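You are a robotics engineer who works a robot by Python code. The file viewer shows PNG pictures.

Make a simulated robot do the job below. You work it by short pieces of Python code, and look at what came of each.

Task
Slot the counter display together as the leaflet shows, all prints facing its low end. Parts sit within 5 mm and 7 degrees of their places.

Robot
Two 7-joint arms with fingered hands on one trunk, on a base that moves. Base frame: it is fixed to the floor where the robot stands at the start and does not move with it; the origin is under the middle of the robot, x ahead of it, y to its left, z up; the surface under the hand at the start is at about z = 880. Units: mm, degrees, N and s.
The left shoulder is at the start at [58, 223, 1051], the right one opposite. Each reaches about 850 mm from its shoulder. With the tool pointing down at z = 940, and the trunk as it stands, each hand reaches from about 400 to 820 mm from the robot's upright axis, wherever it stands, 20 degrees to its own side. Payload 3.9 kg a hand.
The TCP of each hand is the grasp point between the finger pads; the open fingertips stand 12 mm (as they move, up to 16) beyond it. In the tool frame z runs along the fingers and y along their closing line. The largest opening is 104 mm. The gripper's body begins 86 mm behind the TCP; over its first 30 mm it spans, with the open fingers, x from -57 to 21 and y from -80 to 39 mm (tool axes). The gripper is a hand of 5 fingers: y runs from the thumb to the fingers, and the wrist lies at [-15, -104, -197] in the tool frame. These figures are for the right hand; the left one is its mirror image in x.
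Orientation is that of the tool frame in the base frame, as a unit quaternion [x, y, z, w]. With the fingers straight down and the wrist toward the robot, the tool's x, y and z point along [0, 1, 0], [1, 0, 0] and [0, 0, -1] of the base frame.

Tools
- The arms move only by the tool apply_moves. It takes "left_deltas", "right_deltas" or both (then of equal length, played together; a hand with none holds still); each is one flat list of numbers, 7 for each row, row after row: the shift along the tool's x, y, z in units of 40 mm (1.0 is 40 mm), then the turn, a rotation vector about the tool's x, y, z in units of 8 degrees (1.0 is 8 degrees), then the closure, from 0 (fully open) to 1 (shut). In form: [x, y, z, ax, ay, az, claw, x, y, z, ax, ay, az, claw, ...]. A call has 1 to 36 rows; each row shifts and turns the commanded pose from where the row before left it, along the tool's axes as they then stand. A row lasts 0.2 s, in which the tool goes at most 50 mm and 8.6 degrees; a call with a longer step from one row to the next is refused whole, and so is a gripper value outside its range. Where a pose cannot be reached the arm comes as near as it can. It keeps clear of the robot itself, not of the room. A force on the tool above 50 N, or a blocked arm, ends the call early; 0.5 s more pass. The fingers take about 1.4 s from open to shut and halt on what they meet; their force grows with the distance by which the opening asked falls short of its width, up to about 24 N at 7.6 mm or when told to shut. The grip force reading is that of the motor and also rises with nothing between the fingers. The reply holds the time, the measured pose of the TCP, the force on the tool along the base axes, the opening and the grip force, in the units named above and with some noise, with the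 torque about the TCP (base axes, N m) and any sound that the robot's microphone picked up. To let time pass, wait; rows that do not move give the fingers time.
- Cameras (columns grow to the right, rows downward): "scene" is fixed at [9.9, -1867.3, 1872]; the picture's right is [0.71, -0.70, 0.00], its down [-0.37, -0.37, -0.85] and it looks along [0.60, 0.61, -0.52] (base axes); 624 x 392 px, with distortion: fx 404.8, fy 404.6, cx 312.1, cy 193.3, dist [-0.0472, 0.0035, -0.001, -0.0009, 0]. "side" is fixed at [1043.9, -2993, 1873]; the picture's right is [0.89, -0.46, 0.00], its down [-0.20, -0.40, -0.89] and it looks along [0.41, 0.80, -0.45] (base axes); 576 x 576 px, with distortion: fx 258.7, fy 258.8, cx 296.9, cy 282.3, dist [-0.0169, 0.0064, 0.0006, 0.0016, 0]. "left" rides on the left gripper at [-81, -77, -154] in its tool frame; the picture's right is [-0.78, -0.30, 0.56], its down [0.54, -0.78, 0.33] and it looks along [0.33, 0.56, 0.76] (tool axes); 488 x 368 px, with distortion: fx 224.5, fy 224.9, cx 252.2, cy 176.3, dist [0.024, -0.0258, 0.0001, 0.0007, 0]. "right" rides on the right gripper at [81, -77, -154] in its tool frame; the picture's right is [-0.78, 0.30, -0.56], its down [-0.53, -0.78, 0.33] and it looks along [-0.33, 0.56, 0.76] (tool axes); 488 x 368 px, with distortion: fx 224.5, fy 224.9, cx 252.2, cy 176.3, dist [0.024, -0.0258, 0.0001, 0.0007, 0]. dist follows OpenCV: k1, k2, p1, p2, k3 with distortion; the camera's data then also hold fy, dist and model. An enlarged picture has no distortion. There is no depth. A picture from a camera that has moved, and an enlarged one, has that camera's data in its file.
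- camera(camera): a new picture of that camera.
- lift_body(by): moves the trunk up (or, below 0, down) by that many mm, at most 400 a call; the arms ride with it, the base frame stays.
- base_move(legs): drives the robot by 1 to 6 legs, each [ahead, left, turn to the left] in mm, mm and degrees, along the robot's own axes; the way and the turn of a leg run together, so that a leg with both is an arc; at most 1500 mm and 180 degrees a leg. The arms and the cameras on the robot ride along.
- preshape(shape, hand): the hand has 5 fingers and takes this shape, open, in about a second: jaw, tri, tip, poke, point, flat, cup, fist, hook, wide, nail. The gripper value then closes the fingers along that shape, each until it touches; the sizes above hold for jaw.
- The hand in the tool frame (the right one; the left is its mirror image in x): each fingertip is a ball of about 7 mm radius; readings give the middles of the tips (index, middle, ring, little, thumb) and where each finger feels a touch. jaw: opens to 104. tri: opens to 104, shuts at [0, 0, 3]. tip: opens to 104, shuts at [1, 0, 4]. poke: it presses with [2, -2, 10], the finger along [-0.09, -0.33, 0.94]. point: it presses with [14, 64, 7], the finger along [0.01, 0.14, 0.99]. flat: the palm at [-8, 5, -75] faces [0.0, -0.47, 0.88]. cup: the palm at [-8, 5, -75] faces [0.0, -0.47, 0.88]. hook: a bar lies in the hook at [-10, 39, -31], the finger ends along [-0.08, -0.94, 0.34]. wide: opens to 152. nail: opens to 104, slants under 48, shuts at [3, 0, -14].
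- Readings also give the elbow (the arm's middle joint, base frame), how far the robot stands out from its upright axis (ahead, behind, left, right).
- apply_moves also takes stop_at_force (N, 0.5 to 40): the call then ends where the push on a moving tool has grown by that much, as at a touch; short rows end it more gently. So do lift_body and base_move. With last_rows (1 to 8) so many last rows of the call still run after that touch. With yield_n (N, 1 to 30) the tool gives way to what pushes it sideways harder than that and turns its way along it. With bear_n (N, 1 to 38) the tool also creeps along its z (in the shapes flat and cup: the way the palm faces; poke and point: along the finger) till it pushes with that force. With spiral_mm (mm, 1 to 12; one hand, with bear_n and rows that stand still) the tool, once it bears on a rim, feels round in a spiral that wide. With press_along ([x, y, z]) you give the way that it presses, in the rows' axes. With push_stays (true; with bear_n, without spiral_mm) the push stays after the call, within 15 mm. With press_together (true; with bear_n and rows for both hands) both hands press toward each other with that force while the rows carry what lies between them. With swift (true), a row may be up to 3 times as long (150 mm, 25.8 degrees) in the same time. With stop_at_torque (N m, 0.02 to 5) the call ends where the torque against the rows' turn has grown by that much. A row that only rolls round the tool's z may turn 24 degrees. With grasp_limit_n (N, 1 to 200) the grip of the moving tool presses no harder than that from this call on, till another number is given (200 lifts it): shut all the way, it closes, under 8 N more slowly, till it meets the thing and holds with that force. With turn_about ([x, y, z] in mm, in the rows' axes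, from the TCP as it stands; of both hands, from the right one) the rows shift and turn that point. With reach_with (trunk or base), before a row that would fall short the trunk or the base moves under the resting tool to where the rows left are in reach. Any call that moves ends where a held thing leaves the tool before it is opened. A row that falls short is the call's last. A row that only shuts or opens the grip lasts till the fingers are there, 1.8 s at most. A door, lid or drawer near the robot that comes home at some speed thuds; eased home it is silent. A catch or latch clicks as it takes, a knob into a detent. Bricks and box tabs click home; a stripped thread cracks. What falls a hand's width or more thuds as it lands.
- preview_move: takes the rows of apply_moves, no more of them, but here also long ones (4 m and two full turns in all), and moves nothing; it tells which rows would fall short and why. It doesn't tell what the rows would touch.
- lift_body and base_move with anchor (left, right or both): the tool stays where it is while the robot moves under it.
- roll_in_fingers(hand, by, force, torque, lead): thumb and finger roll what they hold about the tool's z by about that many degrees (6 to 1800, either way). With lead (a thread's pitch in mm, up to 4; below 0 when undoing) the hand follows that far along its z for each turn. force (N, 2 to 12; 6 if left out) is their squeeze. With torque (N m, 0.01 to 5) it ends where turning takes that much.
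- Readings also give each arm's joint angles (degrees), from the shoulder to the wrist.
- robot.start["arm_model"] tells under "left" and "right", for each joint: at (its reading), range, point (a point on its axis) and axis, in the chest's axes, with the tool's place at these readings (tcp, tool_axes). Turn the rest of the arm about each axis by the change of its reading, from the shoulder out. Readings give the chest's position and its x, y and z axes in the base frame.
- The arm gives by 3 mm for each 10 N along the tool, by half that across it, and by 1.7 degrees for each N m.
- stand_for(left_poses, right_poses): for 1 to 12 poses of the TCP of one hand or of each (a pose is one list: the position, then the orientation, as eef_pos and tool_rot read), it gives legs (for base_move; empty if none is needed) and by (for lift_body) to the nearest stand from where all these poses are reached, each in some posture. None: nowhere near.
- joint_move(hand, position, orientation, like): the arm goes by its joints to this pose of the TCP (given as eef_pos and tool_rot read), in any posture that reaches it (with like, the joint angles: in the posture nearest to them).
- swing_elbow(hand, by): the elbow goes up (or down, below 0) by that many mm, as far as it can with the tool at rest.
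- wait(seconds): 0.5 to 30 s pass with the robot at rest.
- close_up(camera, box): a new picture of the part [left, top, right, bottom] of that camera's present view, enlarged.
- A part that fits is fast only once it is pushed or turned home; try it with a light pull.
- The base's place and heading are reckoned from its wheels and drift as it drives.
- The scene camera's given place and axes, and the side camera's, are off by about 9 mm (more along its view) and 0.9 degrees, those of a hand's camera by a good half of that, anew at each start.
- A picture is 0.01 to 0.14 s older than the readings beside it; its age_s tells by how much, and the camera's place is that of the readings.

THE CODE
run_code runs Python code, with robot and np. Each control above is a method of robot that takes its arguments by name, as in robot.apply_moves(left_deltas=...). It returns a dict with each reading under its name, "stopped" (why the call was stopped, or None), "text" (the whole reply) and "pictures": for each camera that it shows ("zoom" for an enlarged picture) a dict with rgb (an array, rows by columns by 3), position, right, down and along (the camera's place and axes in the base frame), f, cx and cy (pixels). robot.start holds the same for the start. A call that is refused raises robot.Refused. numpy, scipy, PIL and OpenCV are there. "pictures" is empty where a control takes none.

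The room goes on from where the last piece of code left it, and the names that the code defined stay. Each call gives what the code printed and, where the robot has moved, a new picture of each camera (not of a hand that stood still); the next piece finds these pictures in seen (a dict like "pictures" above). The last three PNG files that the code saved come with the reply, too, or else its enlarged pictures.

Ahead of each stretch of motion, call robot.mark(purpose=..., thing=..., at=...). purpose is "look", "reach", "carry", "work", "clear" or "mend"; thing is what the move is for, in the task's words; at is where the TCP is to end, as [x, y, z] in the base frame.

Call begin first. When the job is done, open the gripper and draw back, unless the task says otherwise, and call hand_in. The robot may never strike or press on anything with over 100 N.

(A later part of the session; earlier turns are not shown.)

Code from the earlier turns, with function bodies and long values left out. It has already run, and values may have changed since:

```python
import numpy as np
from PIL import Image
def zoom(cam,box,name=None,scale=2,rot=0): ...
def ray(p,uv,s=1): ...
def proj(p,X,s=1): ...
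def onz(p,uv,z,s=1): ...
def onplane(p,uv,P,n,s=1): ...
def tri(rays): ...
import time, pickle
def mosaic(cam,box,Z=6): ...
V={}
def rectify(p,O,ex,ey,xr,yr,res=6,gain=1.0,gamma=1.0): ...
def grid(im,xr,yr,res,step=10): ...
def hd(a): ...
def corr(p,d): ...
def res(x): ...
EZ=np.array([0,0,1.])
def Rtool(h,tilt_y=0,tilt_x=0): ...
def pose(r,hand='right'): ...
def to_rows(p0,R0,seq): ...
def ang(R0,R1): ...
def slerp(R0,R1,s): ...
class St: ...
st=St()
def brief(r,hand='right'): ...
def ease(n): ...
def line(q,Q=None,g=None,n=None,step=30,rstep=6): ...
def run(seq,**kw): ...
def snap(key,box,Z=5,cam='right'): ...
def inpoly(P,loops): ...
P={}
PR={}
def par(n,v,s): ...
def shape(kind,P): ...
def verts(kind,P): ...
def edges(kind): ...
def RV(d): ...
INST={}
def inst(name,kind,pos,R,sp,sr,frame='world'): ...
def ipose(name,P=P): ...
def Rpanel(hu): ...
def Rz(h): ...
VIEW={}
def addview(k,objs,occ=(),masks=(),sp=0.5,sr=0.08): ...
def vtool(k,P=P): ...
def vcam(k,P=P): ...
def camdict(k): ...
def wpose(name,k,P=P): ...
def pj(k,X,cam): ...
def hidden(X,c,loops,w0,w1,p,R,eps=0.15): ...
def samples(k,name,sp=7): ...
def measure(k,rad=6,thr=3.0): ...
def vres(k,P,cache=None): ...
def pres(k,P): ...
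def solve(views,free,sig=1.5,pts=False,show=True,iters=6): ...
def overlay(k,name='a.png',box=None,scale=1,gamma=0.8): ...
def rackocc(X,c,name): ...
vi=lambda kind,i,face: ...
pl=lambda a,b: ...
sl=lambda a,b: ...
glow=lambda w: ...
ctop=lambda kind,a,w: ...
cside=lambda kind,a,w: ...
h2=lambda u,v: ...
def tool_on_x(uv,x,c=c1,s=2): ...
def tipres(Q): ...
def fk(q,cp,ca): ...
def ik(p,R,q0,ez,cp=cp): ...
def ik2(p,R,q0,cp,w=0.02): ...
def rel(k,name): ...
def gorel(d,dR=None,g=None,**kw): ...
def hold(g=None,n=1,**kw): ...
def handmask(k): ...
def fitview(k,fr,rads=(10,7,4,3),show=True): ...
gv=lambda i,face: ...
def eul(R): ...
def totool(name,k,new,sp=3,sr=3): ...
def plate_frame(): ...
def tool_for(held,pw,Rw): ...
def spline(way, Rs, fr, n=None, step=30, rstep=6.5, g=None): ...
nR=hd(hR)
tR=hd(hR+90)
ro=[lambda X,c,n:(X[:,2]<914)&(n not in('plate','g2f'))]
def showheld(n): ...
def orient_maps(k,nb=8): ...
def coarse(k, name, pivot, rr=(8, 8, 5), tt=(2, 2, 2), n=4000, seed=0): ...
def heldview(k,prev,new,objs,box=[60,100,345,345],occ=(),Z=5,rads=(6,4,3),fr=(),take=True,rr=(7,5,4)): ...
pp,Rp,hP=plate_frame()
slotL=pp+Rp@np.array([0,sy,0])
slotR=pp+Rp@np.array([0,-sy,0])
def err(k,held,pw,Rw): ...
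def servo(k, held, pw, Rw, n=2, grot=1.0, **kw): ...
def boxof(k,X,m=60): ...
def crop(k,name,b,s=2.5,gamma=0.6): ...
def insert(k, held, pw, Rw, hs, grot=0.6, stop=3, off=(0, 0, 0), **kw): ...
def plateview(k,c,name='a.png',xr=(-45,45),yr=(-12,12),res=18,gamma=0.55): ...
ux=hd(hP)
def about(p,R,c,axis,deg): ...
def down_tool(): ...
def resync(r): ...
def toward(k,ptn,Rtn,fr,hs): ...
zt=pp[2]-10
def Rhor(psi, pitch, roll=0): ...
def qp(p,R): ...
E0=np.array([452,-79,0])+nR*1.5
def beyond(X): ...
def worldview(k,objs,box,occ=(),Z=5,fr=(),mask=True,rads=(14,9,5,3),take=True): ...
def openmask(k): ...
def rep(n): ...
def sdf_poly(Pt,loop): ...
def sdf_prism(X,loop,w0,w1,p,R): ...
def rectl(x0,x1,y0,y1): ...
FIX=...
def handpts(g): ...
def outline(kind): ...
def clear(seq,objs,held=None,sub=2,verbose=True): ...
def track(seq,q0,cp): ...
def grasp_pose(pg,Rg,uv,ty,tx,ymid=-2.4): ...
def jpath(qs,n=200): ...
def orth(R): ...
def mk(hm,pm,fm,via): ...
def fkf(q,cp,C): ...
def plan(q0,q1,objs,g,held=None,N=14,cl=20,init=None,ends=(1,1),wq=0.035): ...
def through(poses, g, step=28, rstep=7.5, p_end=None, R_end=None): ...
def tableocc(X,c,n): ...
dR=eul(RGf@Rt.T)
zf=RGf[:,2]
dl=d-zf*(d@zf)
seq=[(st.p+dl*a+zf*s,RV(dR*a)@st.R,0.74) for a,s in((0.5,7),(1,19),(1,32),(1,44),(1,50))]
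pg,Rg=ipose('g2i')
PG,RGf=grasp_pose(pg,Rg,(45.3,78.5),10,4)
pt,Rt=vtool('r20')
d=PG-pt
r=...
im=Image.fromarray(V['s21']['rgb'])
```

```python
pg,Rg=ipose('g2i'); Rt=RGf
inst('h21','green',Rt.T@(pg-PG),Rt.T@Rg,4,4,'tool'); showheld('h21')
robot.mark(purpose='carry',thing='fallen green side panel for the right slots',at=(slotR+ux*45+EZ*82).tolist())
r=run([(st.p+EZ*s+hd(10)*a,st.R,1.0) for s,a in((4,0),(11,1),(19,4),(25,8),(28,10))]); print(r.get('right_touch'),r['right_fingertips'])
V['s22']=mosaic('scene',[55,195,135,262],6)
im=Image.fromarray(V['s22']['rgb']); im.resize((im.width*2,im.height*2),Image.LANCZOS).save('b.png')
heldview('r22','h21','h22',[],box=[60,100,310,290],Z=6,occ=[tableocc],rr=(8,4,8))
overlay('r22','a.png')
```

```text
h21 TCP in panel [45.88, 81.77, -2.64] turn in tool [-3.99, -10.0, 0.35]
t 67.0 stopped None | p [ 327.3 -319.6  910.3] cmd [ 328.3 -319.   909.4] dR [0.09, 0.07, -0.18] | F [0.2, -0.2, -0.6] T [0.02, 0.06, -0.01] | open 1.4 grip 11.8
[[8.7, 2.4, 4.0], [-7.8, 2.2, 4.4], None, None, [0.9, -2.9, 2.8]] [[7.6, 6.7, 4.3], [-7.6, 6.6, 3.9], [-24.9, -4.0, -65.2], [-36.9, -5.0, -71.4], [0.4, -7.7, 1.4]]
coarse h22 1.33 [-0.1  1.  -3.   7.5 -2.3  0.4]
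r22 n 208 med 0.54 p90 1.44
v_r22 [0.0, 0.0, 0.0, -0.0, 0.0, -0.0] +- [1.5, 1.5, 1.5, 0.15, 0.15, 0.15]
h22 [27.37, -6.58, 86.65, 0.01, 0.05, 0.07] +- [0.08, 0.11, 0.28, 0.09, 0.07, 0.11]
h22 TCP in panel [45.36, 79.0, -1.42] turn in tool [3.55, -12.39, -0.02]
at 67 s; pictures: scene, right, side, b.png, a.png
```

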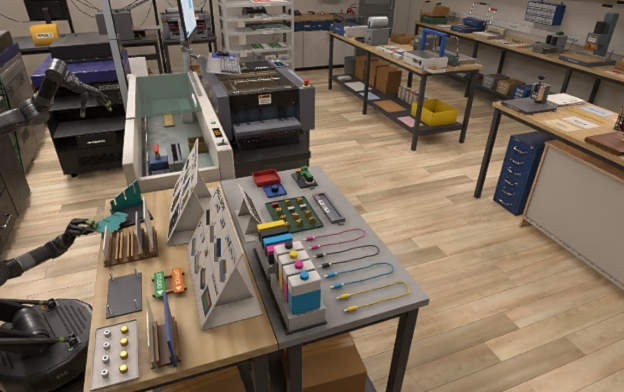

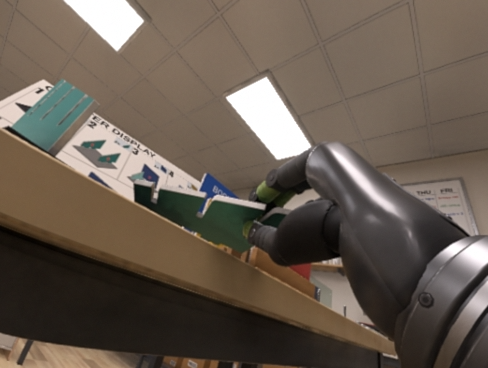

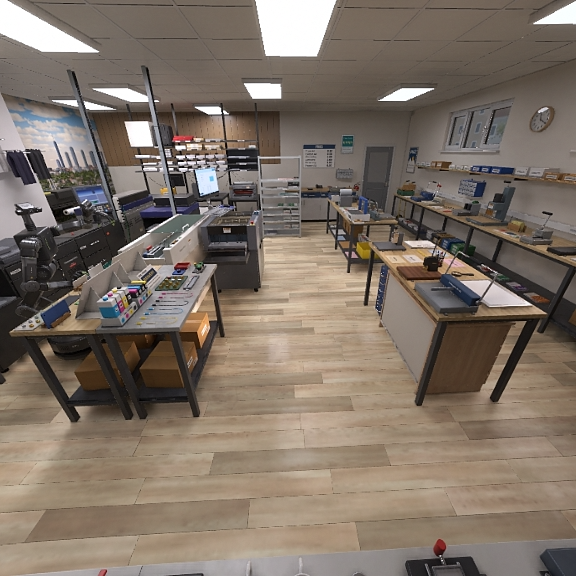

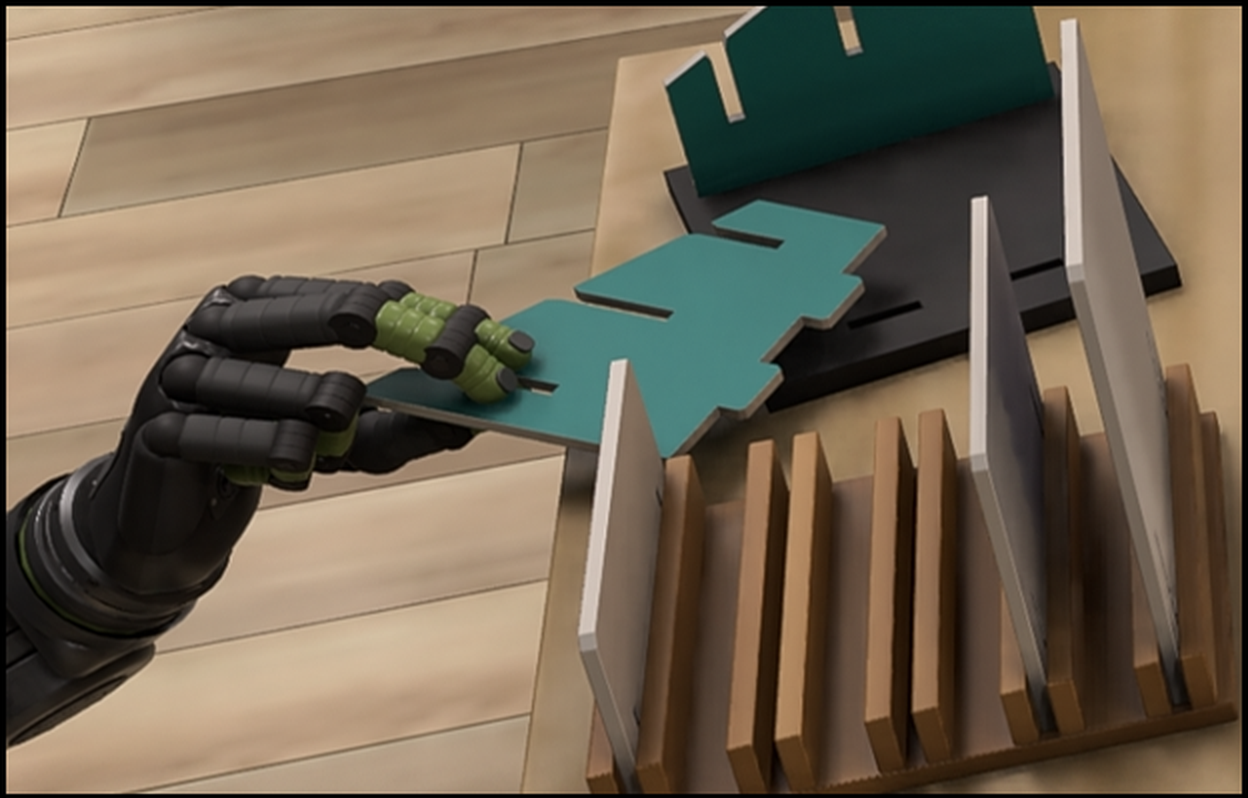

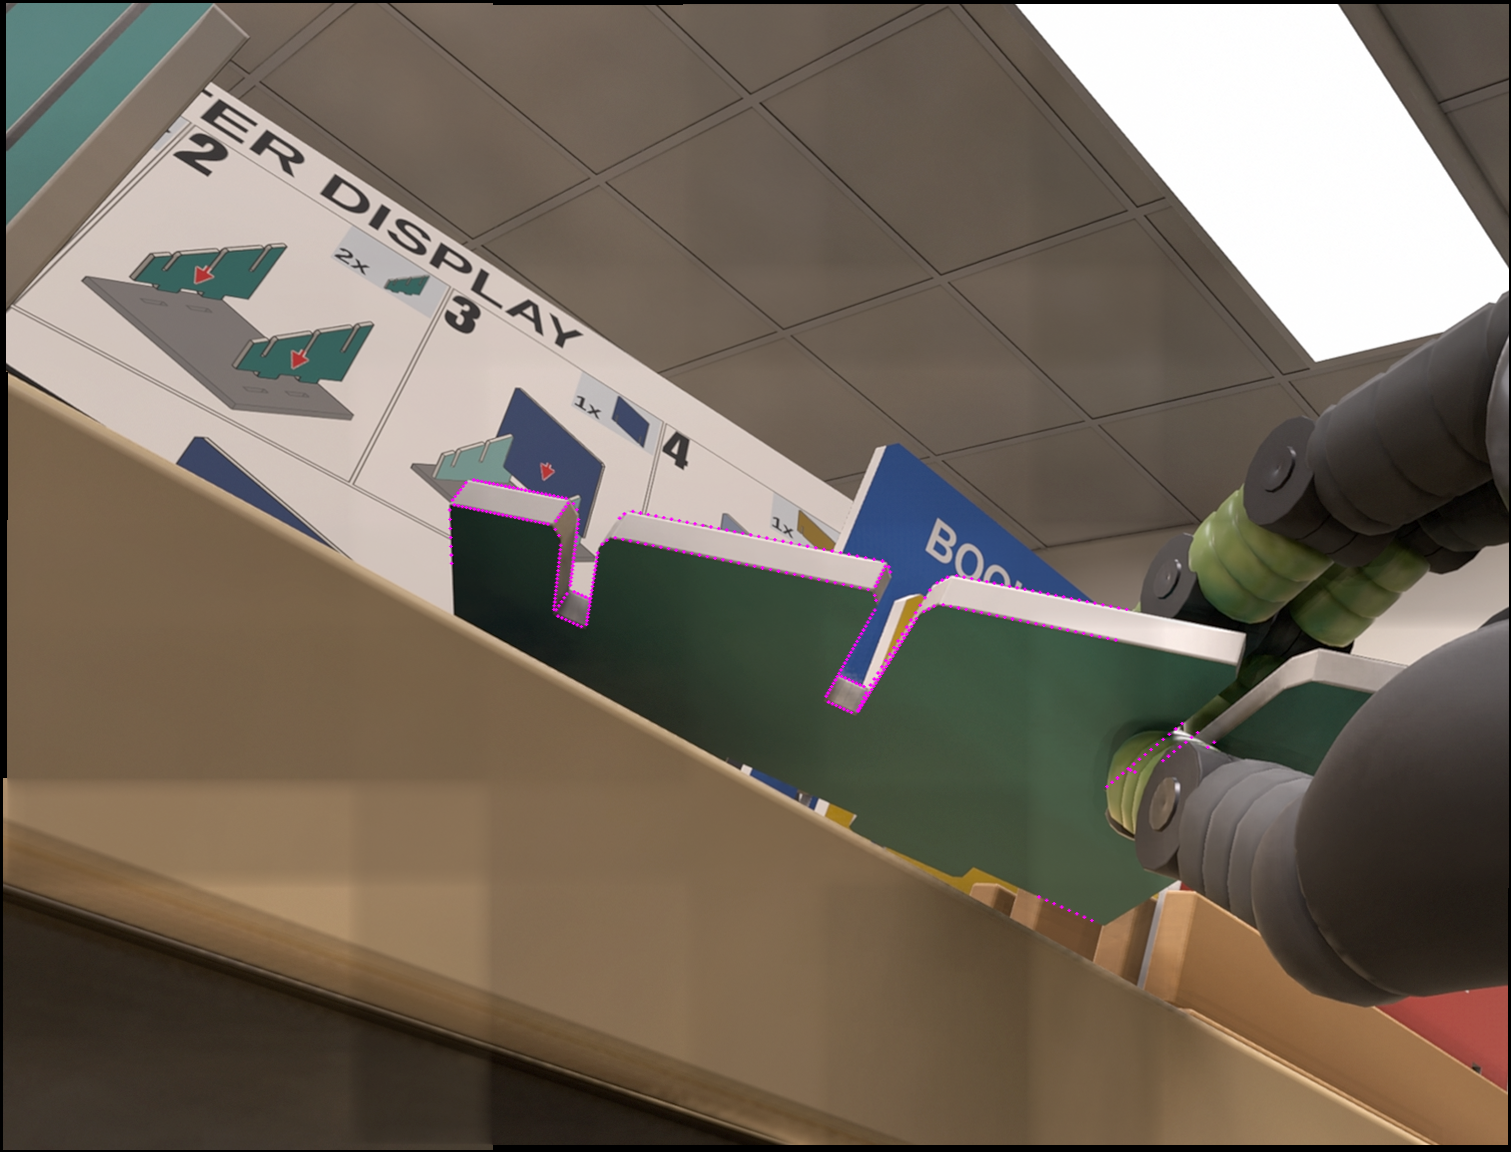

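```python
cp=np.array(st.last['chest position']); ca=st.last['chest axes']; qn=np.array(st.last['right_joint angles'])
pR,RR=tool_for('h22',slotR,Rpanel(hP)); hov=pR+EZ*24; print(pR,RR.round(2).tolist())
qg,e,el=ik2(hov+EZ*15,RR,np.array([55,40,-26,70,85,-90,-52.]),cp); print(qg,e,el)
q0=track([(st.p,st.R,1)],qn,cp)[0]
# start guess from Cartesian keys
keys=[(st.p,st.R),(np.array([370,-320,965]),Rhor(-42,-22)),(np.array([440,-325,1010]),Rhor(-30,-55)),(np.array([480,-335,1030]),Rtool(-5,10,-8)),(np.array([500,-345,1025]),Rtool(40,10)),(hov+EZ*15,RR)]
N=22; ini=[]; q=q0
for s in np.linspace(0,5,N+2)[1:-1]:
    i=int(s); a=s-i; pz=keys[i][0]*(1-a)+keys[i+1][0]*a; Rz_=slerp(keys[i][1],keys[i+1][1],a)
    q=track([(pz,Rz_,1)],q,cp)[0]; ini.append(q)
print(np.array(ini)[::3])
t=time.time(); Q,PS=plan(q0,qg,['gL','redr','yelr','blur','plate'],1.0,held='h22',N=N,cl=28,init=ini,ends=(1,3)); print(time.time()-t)
for q,(p_,R_) in zip(Q,PS): print(q,p_,'z',R_[:,2].round(2).tolist(),'y',R_[:,1].round(2).tolist())
```

```text
[ 516.3 -354.4  970.6] [[-0.96, 0.19, -0.2], [0.17, 0.98, 0.1], [0.21, 0.06, -0.97]]
[ 81.2  46.9 -70.5  46.2 118.9 -97.1 -73.1] 0.021312757016823166 [ 249.  -447.3 1175. ]
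[[ -17.3   22.1  -28.2  105.4 -114.   -86.5  110.7]
 [ -17.9   22.   -24.   122.5  -95.8  -73.1   90. ]
 [  -8.    24.5  -17.3  136.4  -55.1  -72.7   59.3]
 [   9.9   28.7   -5.   136.9   -9.2  -87.2   38.5]
 [  22.8   36.6    4.8  123.1   32.4  -92.4   27.1]
 [  33.2   43.8    0.8  103.2   61.1  -90.8    2.4]
 [  48.5   45.5  -12.7   80.3   79.5  -96.7  -28.6]
 [  63.5   43.   -29.3   56.2   91.5 -104.4  -58.7]]
cost 16.9
86.89681458473206
[ -15.9   21.7  -29.5   98.9 -117.9  -92.3  115.8] [ 328.3 -319.   909.4] z [0.72, -0.7, 0.0] y [-0.07, -0.07, 1.0]
[ -16.    24.9  -29.6  105.4 -112.2  -86.4  109.7] [ 345.5 -321.6  923.7] z [0.74, -0.67, -0.08] y [0.03, -0.09, 1.0]
[ -15.6   27.7  -29.   111.6 -105.4  -80.8  103.2] [ 362.6 -324.3  938.1] z [0.75, -0.64, -0.15] y [0.12, -0.1, 0.99]
[-14.9  30.2 -27.7 117.2 -97.3 -75.7  96.2] [ 379.5 -326.9  952.5] z [0.76, -0.61, -0.23] y [0.21, -0.11, 0.97]
[-13.6  32.5 -25.7 122.2 -88.  -71.1  88.6] [ 396.2 -329.5  966.9] z [0.76, -0.58, -0.31] y [0.29, -0.12, 0.95]
[-11.8  34.4 -23.2 126.3 -76.9 -67.2  80.2] [ 412.7 -332.2  978.1] z [0.75, -0.54, -0.38] y [0.39, -0.12, 0.92]
[ -9.4  36.2 -20.2 129.3 -64.6 -64.3  71.2] [ 428.8 -335.   988.6] z [0.73, -0.51, -0.46] y [0.47, -0.11, 0.87]
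[ -6.3  37.7 -16.8 131.3 -51.2 -62.5  61.9] [ 444.7 -338.   998.2] z [0.71, -0.47, -0.53] y [0.55, -0.09, 0.83]
[ -2.8  39.  -13.2 132.1 -37.2 -61.5  52.5] [ 460.2 -341.4 1006.7] z [0.68, -0.43, -0.59] y [0.63, -0.07, 0.77]
[  0.8  40.4  -9.3 132.2 -22.3 -61.6  42.8] [ 472.8 -344.8 1014.9] z [0.65, -0.38, -0.66] y [0.7, -0.04, 0.71]
[  4.   42.   -5.1 132.1  -7.1 -63.   33.1] [ 479.2 -347.7 1023. ] z [0.61, -0.33, -0.72] y [0.77, 0.01, 0.64]
[  7.3  43.3  -1.2 130.9   7.4 -65.2  23.7] [ 483.  -349.7 1029.2] z [0.56, -0.28, -0.78] y [0.82, 0.07, 0.56]
[ 11.   44.4   1.6 128.3  20.8 -67.7  14.8] [ 486.8 -350.7 1033.6] z [0.5, -0.23, -0.83] y [0.86, 0.15, 0.48]
[ 15.2  45.2   3.2 124.5  32.8 -70.6   6.5] [ 490.8 -350.5 1036.2] z [0.45, -0.17, -0.88] y [0.88, 0.23, 0.41]
[ 19.7  46.    3.3 119.7  43.3 -73.5  -1.2] [ 495.  -349.3 1037.1] z [0.39, -0.12, -0.91] y [0.89, 0.32, 0.34]
[ 24.4  46.9   2.2 114.   52.8 -76.4  -8.5] [ 499.  -348.6 1036.5] z [0.32, -0.07, -0.94] y [0.87, 0.41, 0.27]
[ 29.3  47.9  -0.4 107.5  61.4 -79.1 -15.7] [ 502.6 -348.4 1034.6] z [0.26, -0.03, -0.97] y [0.83, 0.51, 0.21]
[ 34.6  49.2  -4.5 100.4  69.5 -81.6 -22.8] [ 505.8 -348.7 1031.9] z [0.19, 0.01, -0.98] y [0.78, 0.61, 0.16]
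[ 40.5  50.5 -10.3  92.8  77.2 -83.9 -30.1] [ 508.6 -349.3 1029. ] z [0.12, 0.04, -0.99] y [0.71, 0.7, 0.11]
[ 47.1  51.5 -17.7  84.9  84.6 -86.3 -37.5] [ 510.8 -350.1 1025.9] z [0.05, 0.07, -1.0] y [0.62, 0.78, 0.08]
[ 54.4  51.9 -26.8  76.5  91.9 -88.8 -45.2] [ 512.4 -350.9 1022.4] z [-0.01, 0.08, -1.0] y [0.52, 0.85, 0.06]
[ 62.4  51.8 -38.1  67.9  99.4 -91.2 -53.3] [ 513.4 -351.8 1018.8] z [-0.07, 0.09, -0.99] y [0.42, 0.91, 0.05]
[ 71.3  50.9 -52.3  59.  108.  -93.5 -62. ] [ 513.7 -352.5 1014.9] z [-0.13, 0.1, -0.99] y [0.31, 0.95, 0.05]
[ 81.2  46.9 -70.5  46.2 118.9 -97.1 -73.1] [ 516.3 -354.3 1009.6] z [-0.2, 0.1, -0.97] y [0.19, 0.98, 0.06]
at 67 s; pictures: none, as the robot has not moved
```

```python
PS2=[(a.copy(),b) for a,b in PS[1:]]
for i,dz in ((0,4),(1,6),(2,7),(3,6),(4,5),(5,4),(6,2)): PS2[i][0][2]+=dz
for i,dz in ((-1,-15),(-2,-10),(-3,-6),(-4,-3)): PS2[i][0][2]+=dz
seq=through(PS2,([0,1],[1,1]),step=26,rstep=6.6,p_end=hov,R_end=RR)
c=clear(seq,['gL','redr','yelr','blur','plate'],held='h22',verbose=False,sub=2); print(len(seq)); print([x['hand'] for x in c]); print([x['held'] for x in c])
pv=robot.preview_move(right_deltas=to_rows(st.p,st.R,seq+[(pR,RR,1.0)]))['text']; print(pv)
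if pv.startswith('every row') and min(x['hand'] for x in c)[0]>10 and min(x['held'] for x in c[3:-2])[0]>15:
    r=run(seq); print(r['right_joint angles'],r['right_elbow'],r.get('right_touch'))
    heldview('r23','h22','h23',['plate','gL'],box=[0,30,330,330],Z=6)
    print(err('r23','h23',slotR,Rpanel(hP)))
    overlay('r23','a.png',None,0.8)
```

```text
30
[(15.2, 'table'), (20.2, 'table'), (25.8, 'table'), (32.2, 'table'), (40.0, 'table'), (50.2, 'table'), (62.3, 'table'), (74.0, 'redr'), (82.5, 'redr'), (91.6, 'plate'), (98.9, 'plate'), (101.4, 'yelr'), (98.6, 'blur'), (94.1, 'blur'), (91.1, 'blur'), (88.5, 'blur'), (85.8, 'blur'), (84.5, 'blur'), (83.8, 'blur'), (83.7, 'blur'), (84.3, 'blur'), (85.9, 'blur'), (81.1, 'blur'), (75.4, 'blur'), (70.1, 'blur'), (58.6, 'leaflet'), (37.9, 'leaflet'), (17.7, 'leaflet'), (1.7, 'leaflet'), (-5.7, 'leaflet')]
[(12.2, 'rack'), (15.4, 'rack'), (21.3, 'rack'), (27.4, 'plate'), (31.2, 'plate'), (33.3, 'plate'), (32.9, 'plate'), (32.1, 'plate'), (30.5, 'plate'), (28.5, 'plate'), (27.8, 'plate'), (27.8, 'plate'), (27.6, 'plate'), (27.9, 'gL'), (27.9, 'gL'), (27.8, 'gL'), (27.8, 'gL'), (27.8, 'plate'), (27.9, 'plate'), (27.9, 'plate'), (27.9, 'plate'), (28.3, 'plate'), (28.2, 'plate'), (28.1, 'plate'), (25.9, 'plate'), (23.5, 'plate'), (20.6, 'plate'), (16.9, 'plate'), (13.8, 'plate'), (12.1, 'plate')]
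every row is in reach
right fingertips at the last pose, as now bent (base frame): [[508.0, -347.0, 969.0], [523.0, -349.0, 966.0], [552.0, -370.0, 1030.0], [564.0, -374.0, 1032.0], [513.0, -363.0, 968.0]]
at 67 s; pictures: scene, side
```

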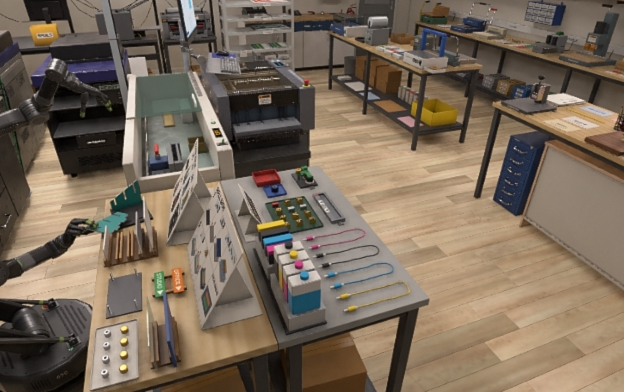

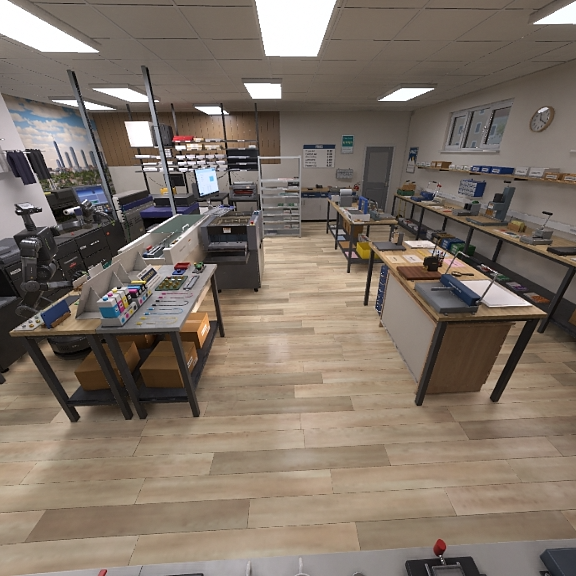

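```python
c4=camdict('s4'); b0=onz(c4,(1041,880),zt+4,2); t0=onplane(c4,(1235,40),b0,tR,2)
f_=lambda X:np.array([(X-E0)@nR,(X-E0)@tR,X[2]-zt]).round(1)
print(f_(b0),f_(t0))
X,e=tri([ray(camdict('r19'),(163,58)),ray(camdict('r21'),(196,87)),ray(camdict('r20'),(199,5))]); print(f_(X),e)
print(f_(np.array([714,-242,885.])))
print('wrist',f_(pR+RR@np.array([-15,-104,-197.])))
```

```text
[ 248.  -447.3    4. ] [ 355.  -447.3  301.9]
Traceback (most recent call last):
  File "code67", line 5, in <module>
    X,e=tri([ray(camdict('r19'),(163,58)),ray(camdict('r21'),(196,87)),ray(camdict('r20'),(199,5))]); print(f_(X),e)
                                              ~~~~~~~^^^^^^^
  File "code14", line 82, in camdict
    c,R=vcam(k); q=dict(V[k]); q.update(position=c,right=R[:,0],down=R[:,1],along=R[:,2]); return q
        ~~~~^^^
  File "code14", line 78, in vcam
    pt,Rt=vtool(k,P); h=P['he']; return pt+Rt@(CAMT+h[:3]),Rt@RV(h[3:])@CAMR
          ~~~~~^^^^^
  File "code14", line 73, in vtool
    m=V[k]; d=P['v_'+k]; Rt=m['R']@CAMR.T; pt=m['position']-Rt@CAMT
              ~^^^^^^^^
KeyError: 'v_r21'
at 67 s; pictures: none, as the robot has not moved
```

```python
X,e=tri([ray(camdict('r19'),(163,58)),ray(camdict('r20'),(199,5))]); print('top left',f_(X),e)
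l0=tri([ray(camdict('r0'),(886,116)),ray(camdict('l0'),(67,474)),ray(camdict('r4'),(1667,1318))]); print('bottom left',f_(l0[0]),l0[1])
print('top left on that side plane',f_(onplane(camdict('r19'),(163,58),l0[0],tR)),f_(onplane(camdict('l0'),(45,20),l0[0],tR)))
# printed points seen in two hand views
for nm,obs_ in(('F of FROM',[('r0',(1366,450)),('r1',(1203,215)),('r2',(1112,272))]),('plan corner',[('r0',(1182,594)),('r1',(1013,543)),('r2',(916,620))]),('plan top',[('r0',(1358,479)),('r1',(1214,273)),('r2',(1124,334))])):
    X,e=tri([ray(camdict(k),uv) for k,uv in obs_]); print(nm,f_(X),e)
print('wrist',f_(pR+RR@np.array([-15,-104,-197.])))
```

```text
top left [451.9 -54.5 266.4] [0.2, 0.2]
bottom left [301.7 -35.    3.1] [0.1, 0.4, 0.4]
top left on that side plane [695.3 -35.  392.2] [298.  -35.  171.6]
F of FROM [ 319.6 -305.3  117.4] [0.3, 0.5, 0.2]
plan corner [ 257.1 -310.5   31.2] [0.2, 0.7, 0.5]
plan top [ 318.1 -314.7  106.4] [0.9, 0.5, 0.4]
wrist [ 255.7 -321.1  271.4]
at 67 s; pictures: none, as the robot has not moved
```

```python
W_=lambda n,t,z:E0+nR*n+tR*t+EZ*(zt+z)
a_,b_=W_(302,-35,0),W_(245,-450,0); ex=(b_-a_)/np.linalg.norm(b_-a_); nb=np.cross(EZ,ex); nb*=np.sign(nb@nR)
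ey=nb*np.sin(np.radians(27))+EZ*np.cos(np.radians(27))
FIX['leaflet']=(rectl(0,420,0,310),-4,4,a_,np.column_stack([ex,ey,np.cross(ex,ey)]))
c=clear(seq+[(pR,RR,1.0)],['gL','redr','yelr','blur','plate'],held='h22',verbose=False,sub=2); print([x['hand'] for x in c][-6:])
if min(x['hand'] for x in c)[0]>10:
    r=run(seq); print(r['right_joint angles'],r['right_elbow'],r.get('right_touch'))
    heldview('r23','h22','h23',['plate','gL'],box=[0,30,330,330],Z=6)
    print(err('r23','h23',slotR,Rpanel(hP)))
    overlay('r23','a.png',None,0.8)
```

```text
[(65.8, 'blur'), (63.0, 'blur'), (61.2, 'blur'), (60.8, 'blur'), (60.8, 'blur'), (48.0, 'blur')]
t 73.6 stopped None | p [ 515.5 -357.8  995.1] cmd [ 516.3 -354.4  994.6] dR [-0.05, -0.16, -0.51] | F [-0.1, 0.2, -0.2] T [0.0, -0.02, 0.0] | open 0.0 grip 12.0
[66.7, 41.5, -35.3, 49.2, 94.0, -106.5, -69.1] [254.3, -434.6, 1120.1] [[8.7, 1.9, 4.3], [-7.9, 0.6, 4.1], None, None, [0.6, -3.1, 3.4]]
coarse h23 0.44 [-0.  -0.6  1.   0.6 -1.8  2.8]
r23 n 467 med 0.18 p90 0.73
v_r23 [-0.74, 1.94, -3.46, 0.14, 0.18, 0.19] +- [0.16, 0.16, 0.16, 0.12, 0.08, 0.05]
h23 [24.93, -6.73, 88.34, -0.02, 0.04, -0.01] +- [0.05, 0.08, 0.28, 0.05, 0.05, 0.08]
h23 TCP in panel [45.52, 79.97, -1.85] turn in tool [4.44, -14.07, 2.71]
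(array([-0.1, 17.1,  0.8]), array([-1.2, -2.9,  1.6]))
at 74 s; pictures: scene, right, side, a.png
```

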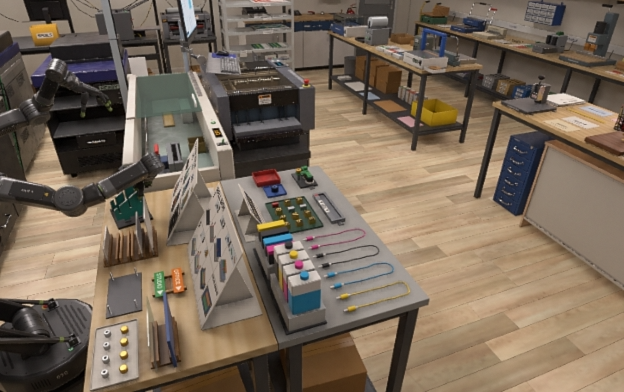

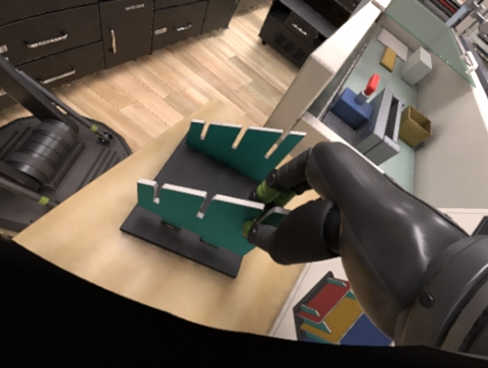

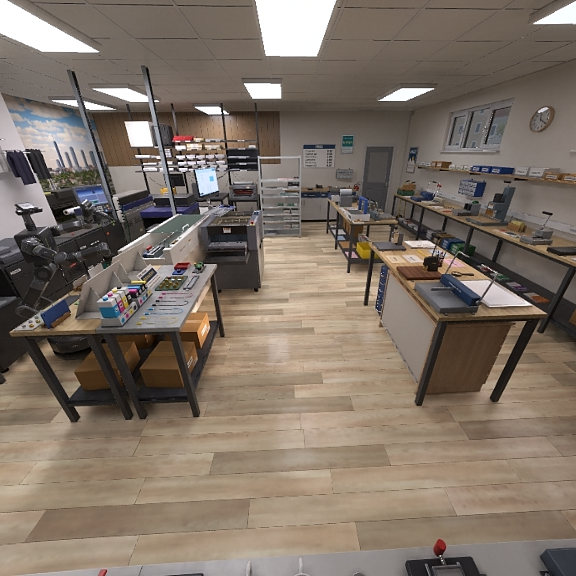

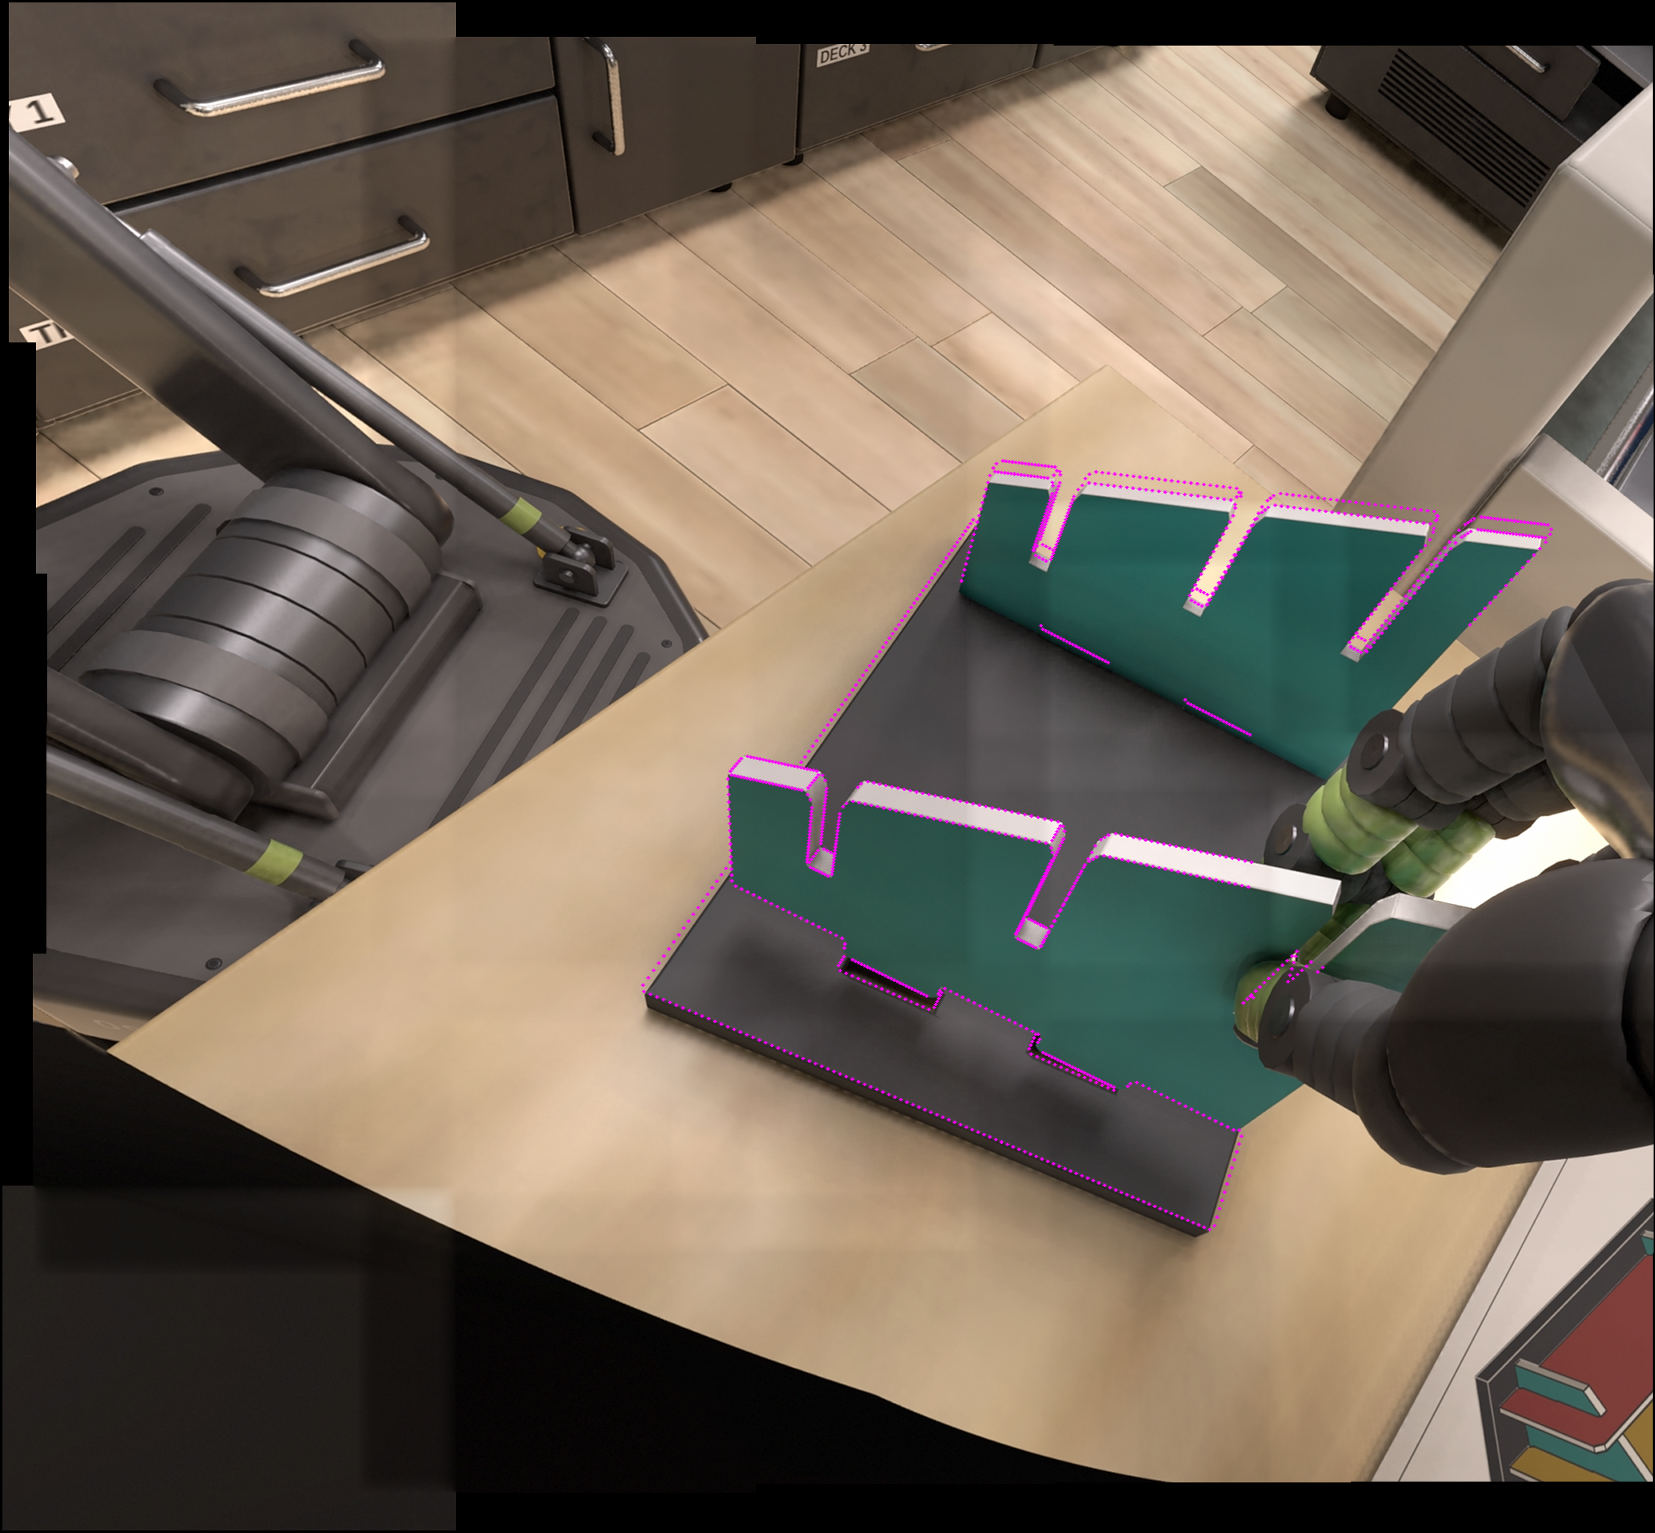

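```python
def coarse_view(k,objs,tt=6,rr=0.3,n=3000):
    dt=orient_maps(k); X=[];b=[]
    for o in objs:
        I,J,T,U,d=samples(k,o,10); p,R=wpose(o,k); Vt=verts(INST[o][0],P)@R.T+p; X.append(Vt[I]+(Vt[J]-Vt[I])*T[:,None])
        b.append(np.round((np.arctan2(d[:,0],-d[:,1])%np.pi)/np.pi*len(dt)).astype(int)%len(dt))
    X=np.vstack(X); b=np.concatenate(b); h,w=dt.shape[1:]; sc=np.r_[[tt]*3,[rr]*3]; v0=PR['v_'+k][0]
    def cost(x,cap):
        Q=dict(P); Q['v_'+k]=v0+x; u=pj(k,X,vcam(k,Q))
        return np.minimum(dt[b,np.clip(u[:,1].round().astype(int),0,h-1),np.clip(u[:,0].round().astype(int),0,w-1)],cap).mean()
    rg=np.random.default_rng(1); xs=rg.uniform(-1,1,(n,6))*sc; xs[0]=0; cs=np.array([cost(x,14) for x in xs]); best=[]
    for x in xs[np.argsort(cs)[:5]]:
        for cap,s in((10,.15),(5,.06),(4,.03)):
            c=cost(x,cap)
            for _ in range(120):
                y=x+rg.normal(size=6)*sc*s*(rg.random(6)<.6); cy=cost(y,cap)
                if cy<c: x,c=y,cy
        best.append((c,x))
    c,x=min(best,key=lambda a:a[0]); P['v_'+k]=v0+x; print('coarse view',round(c,2),x.round(1))
def heldview(k,prev,new,objs,box=[60,100,345,345],occ=(),Z=5,rads=(5,4,3),fr=(),take=True,rr=(7,5,4),tt=(2,2,2)):
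    if take: snap(k,box,Z)
    p,R=ipose(prev); inst(new,INST[prev][0],p,R,4,4,'tool')
    addview(k,[new]+list(objs),occ,[handmask(k)],sp=2,sr=0.2)
    coarse(k,new,[0,-2,3],rr,tt)
    if objs: coarse_view(k,objs)
    fitview(k,['v_'+k,new]+list(fr),rads); showheld(new)
inst('gL','green',slotL,Rpanel(hP),.4,[2,.3,.1])
heldview('r23','h23','h23',['plate','gL'],take=False,fr=['gL'])
print(err('r23','h23',slotR,Rpanel(hP)))
overlay('r23','a.png',[700,500,2050,1650]); plateview('r23',slotR,'b.png')
```

```text
coarse h23 0.38 [-0.  -0.1 -0.2  0.   0.  -0. ]
coarse view 0.9 [-2.3  0.7  2.1  0.1 -0.   0.2]
r23 n 602 med 0.15 p90 0.5
v_r23 [-1.63, 0.87, 1.2, 0.2, 0.01, 0.22] +- [0.23, 0.17, 0.24, 0.11, 0.11, 0.04]
h23 [24.93, -6.73, 88.34, -0.0, -0.0, 0.0] +- [0.05, 0.08, 0.28, 0.05, 0.05, 0.08]
gL [494.05, -229.85, 891.26, 0.14, -0.01, 0.03] +- [0.11, 0.2, 0.24, 0.2, 0.12, 0.09]
h23 TCP in panel [45.52, 79.97, -1.85] turn in tool [4.44, -14.07, 2.71]
(array([-0.6, 21.7,  1.9]), array([-1.1, -2.9,  1.8]))
at 74 s; pictures: a.png, b.png
```

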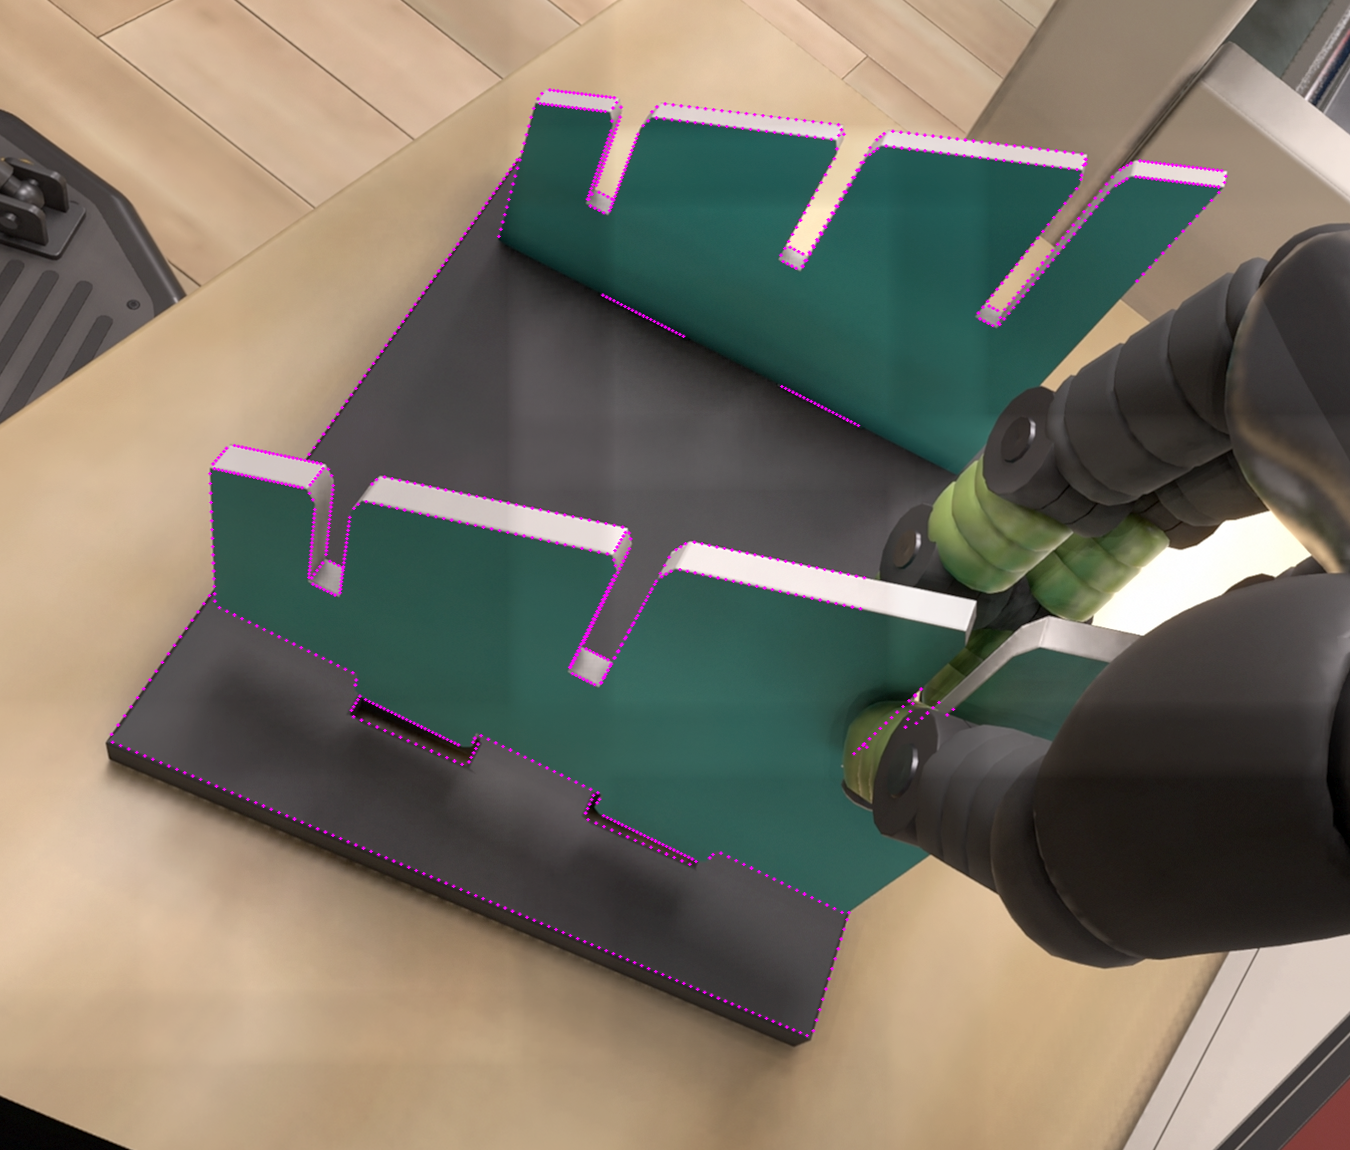

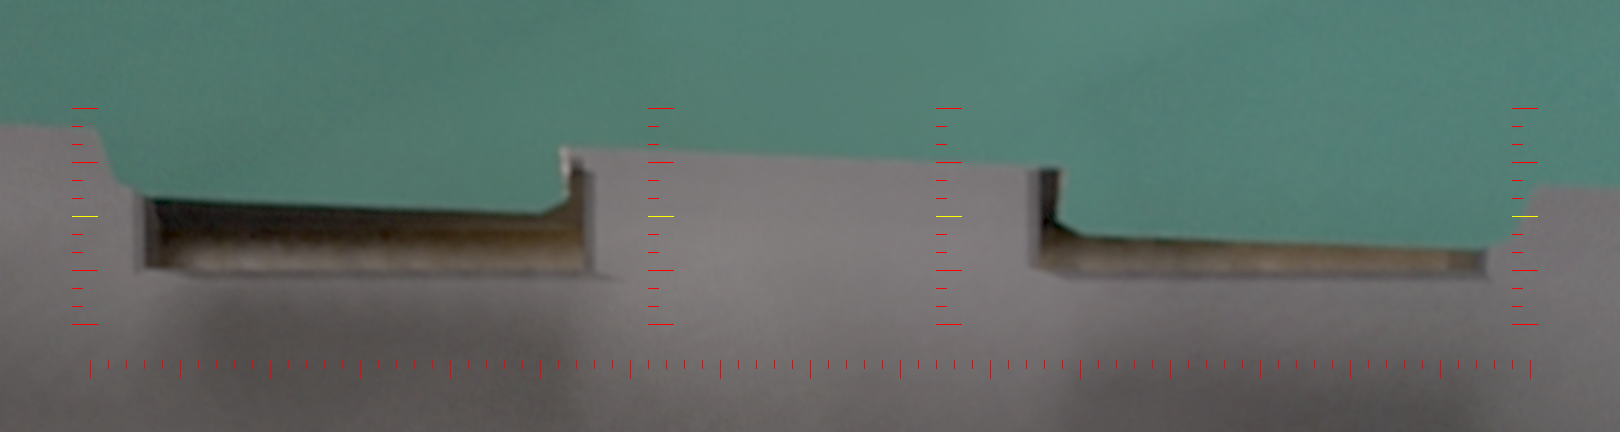

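```python
import inspect
print(INST.keys()); print(FIX.keys()); print(ro)
overlay('r23','a.png',None,0.8)
print(V['r23']['rgb'].shape)
```

```text
dict_keys(['plate', 'g1r', 'g2r', 'redr', 'yelr', 'blur', 'g2x', 'g2h', 'g2f', 'g1b', 'g1x', 'h6', 'h7', 'h8', 'h9', 'h10', 'h11', 'h12', 'h13', 'h14', 'h15', 'gL', 'g2g', 'g2i', 'h21', 'h22', 'h23'])
dict_keys(['table', 'rack', 'leaflet'])
[<function <lambda> at 0x7f5c57fb7100>]
(1916, 2069, 3)
at 74 s; pictures: a.png
```

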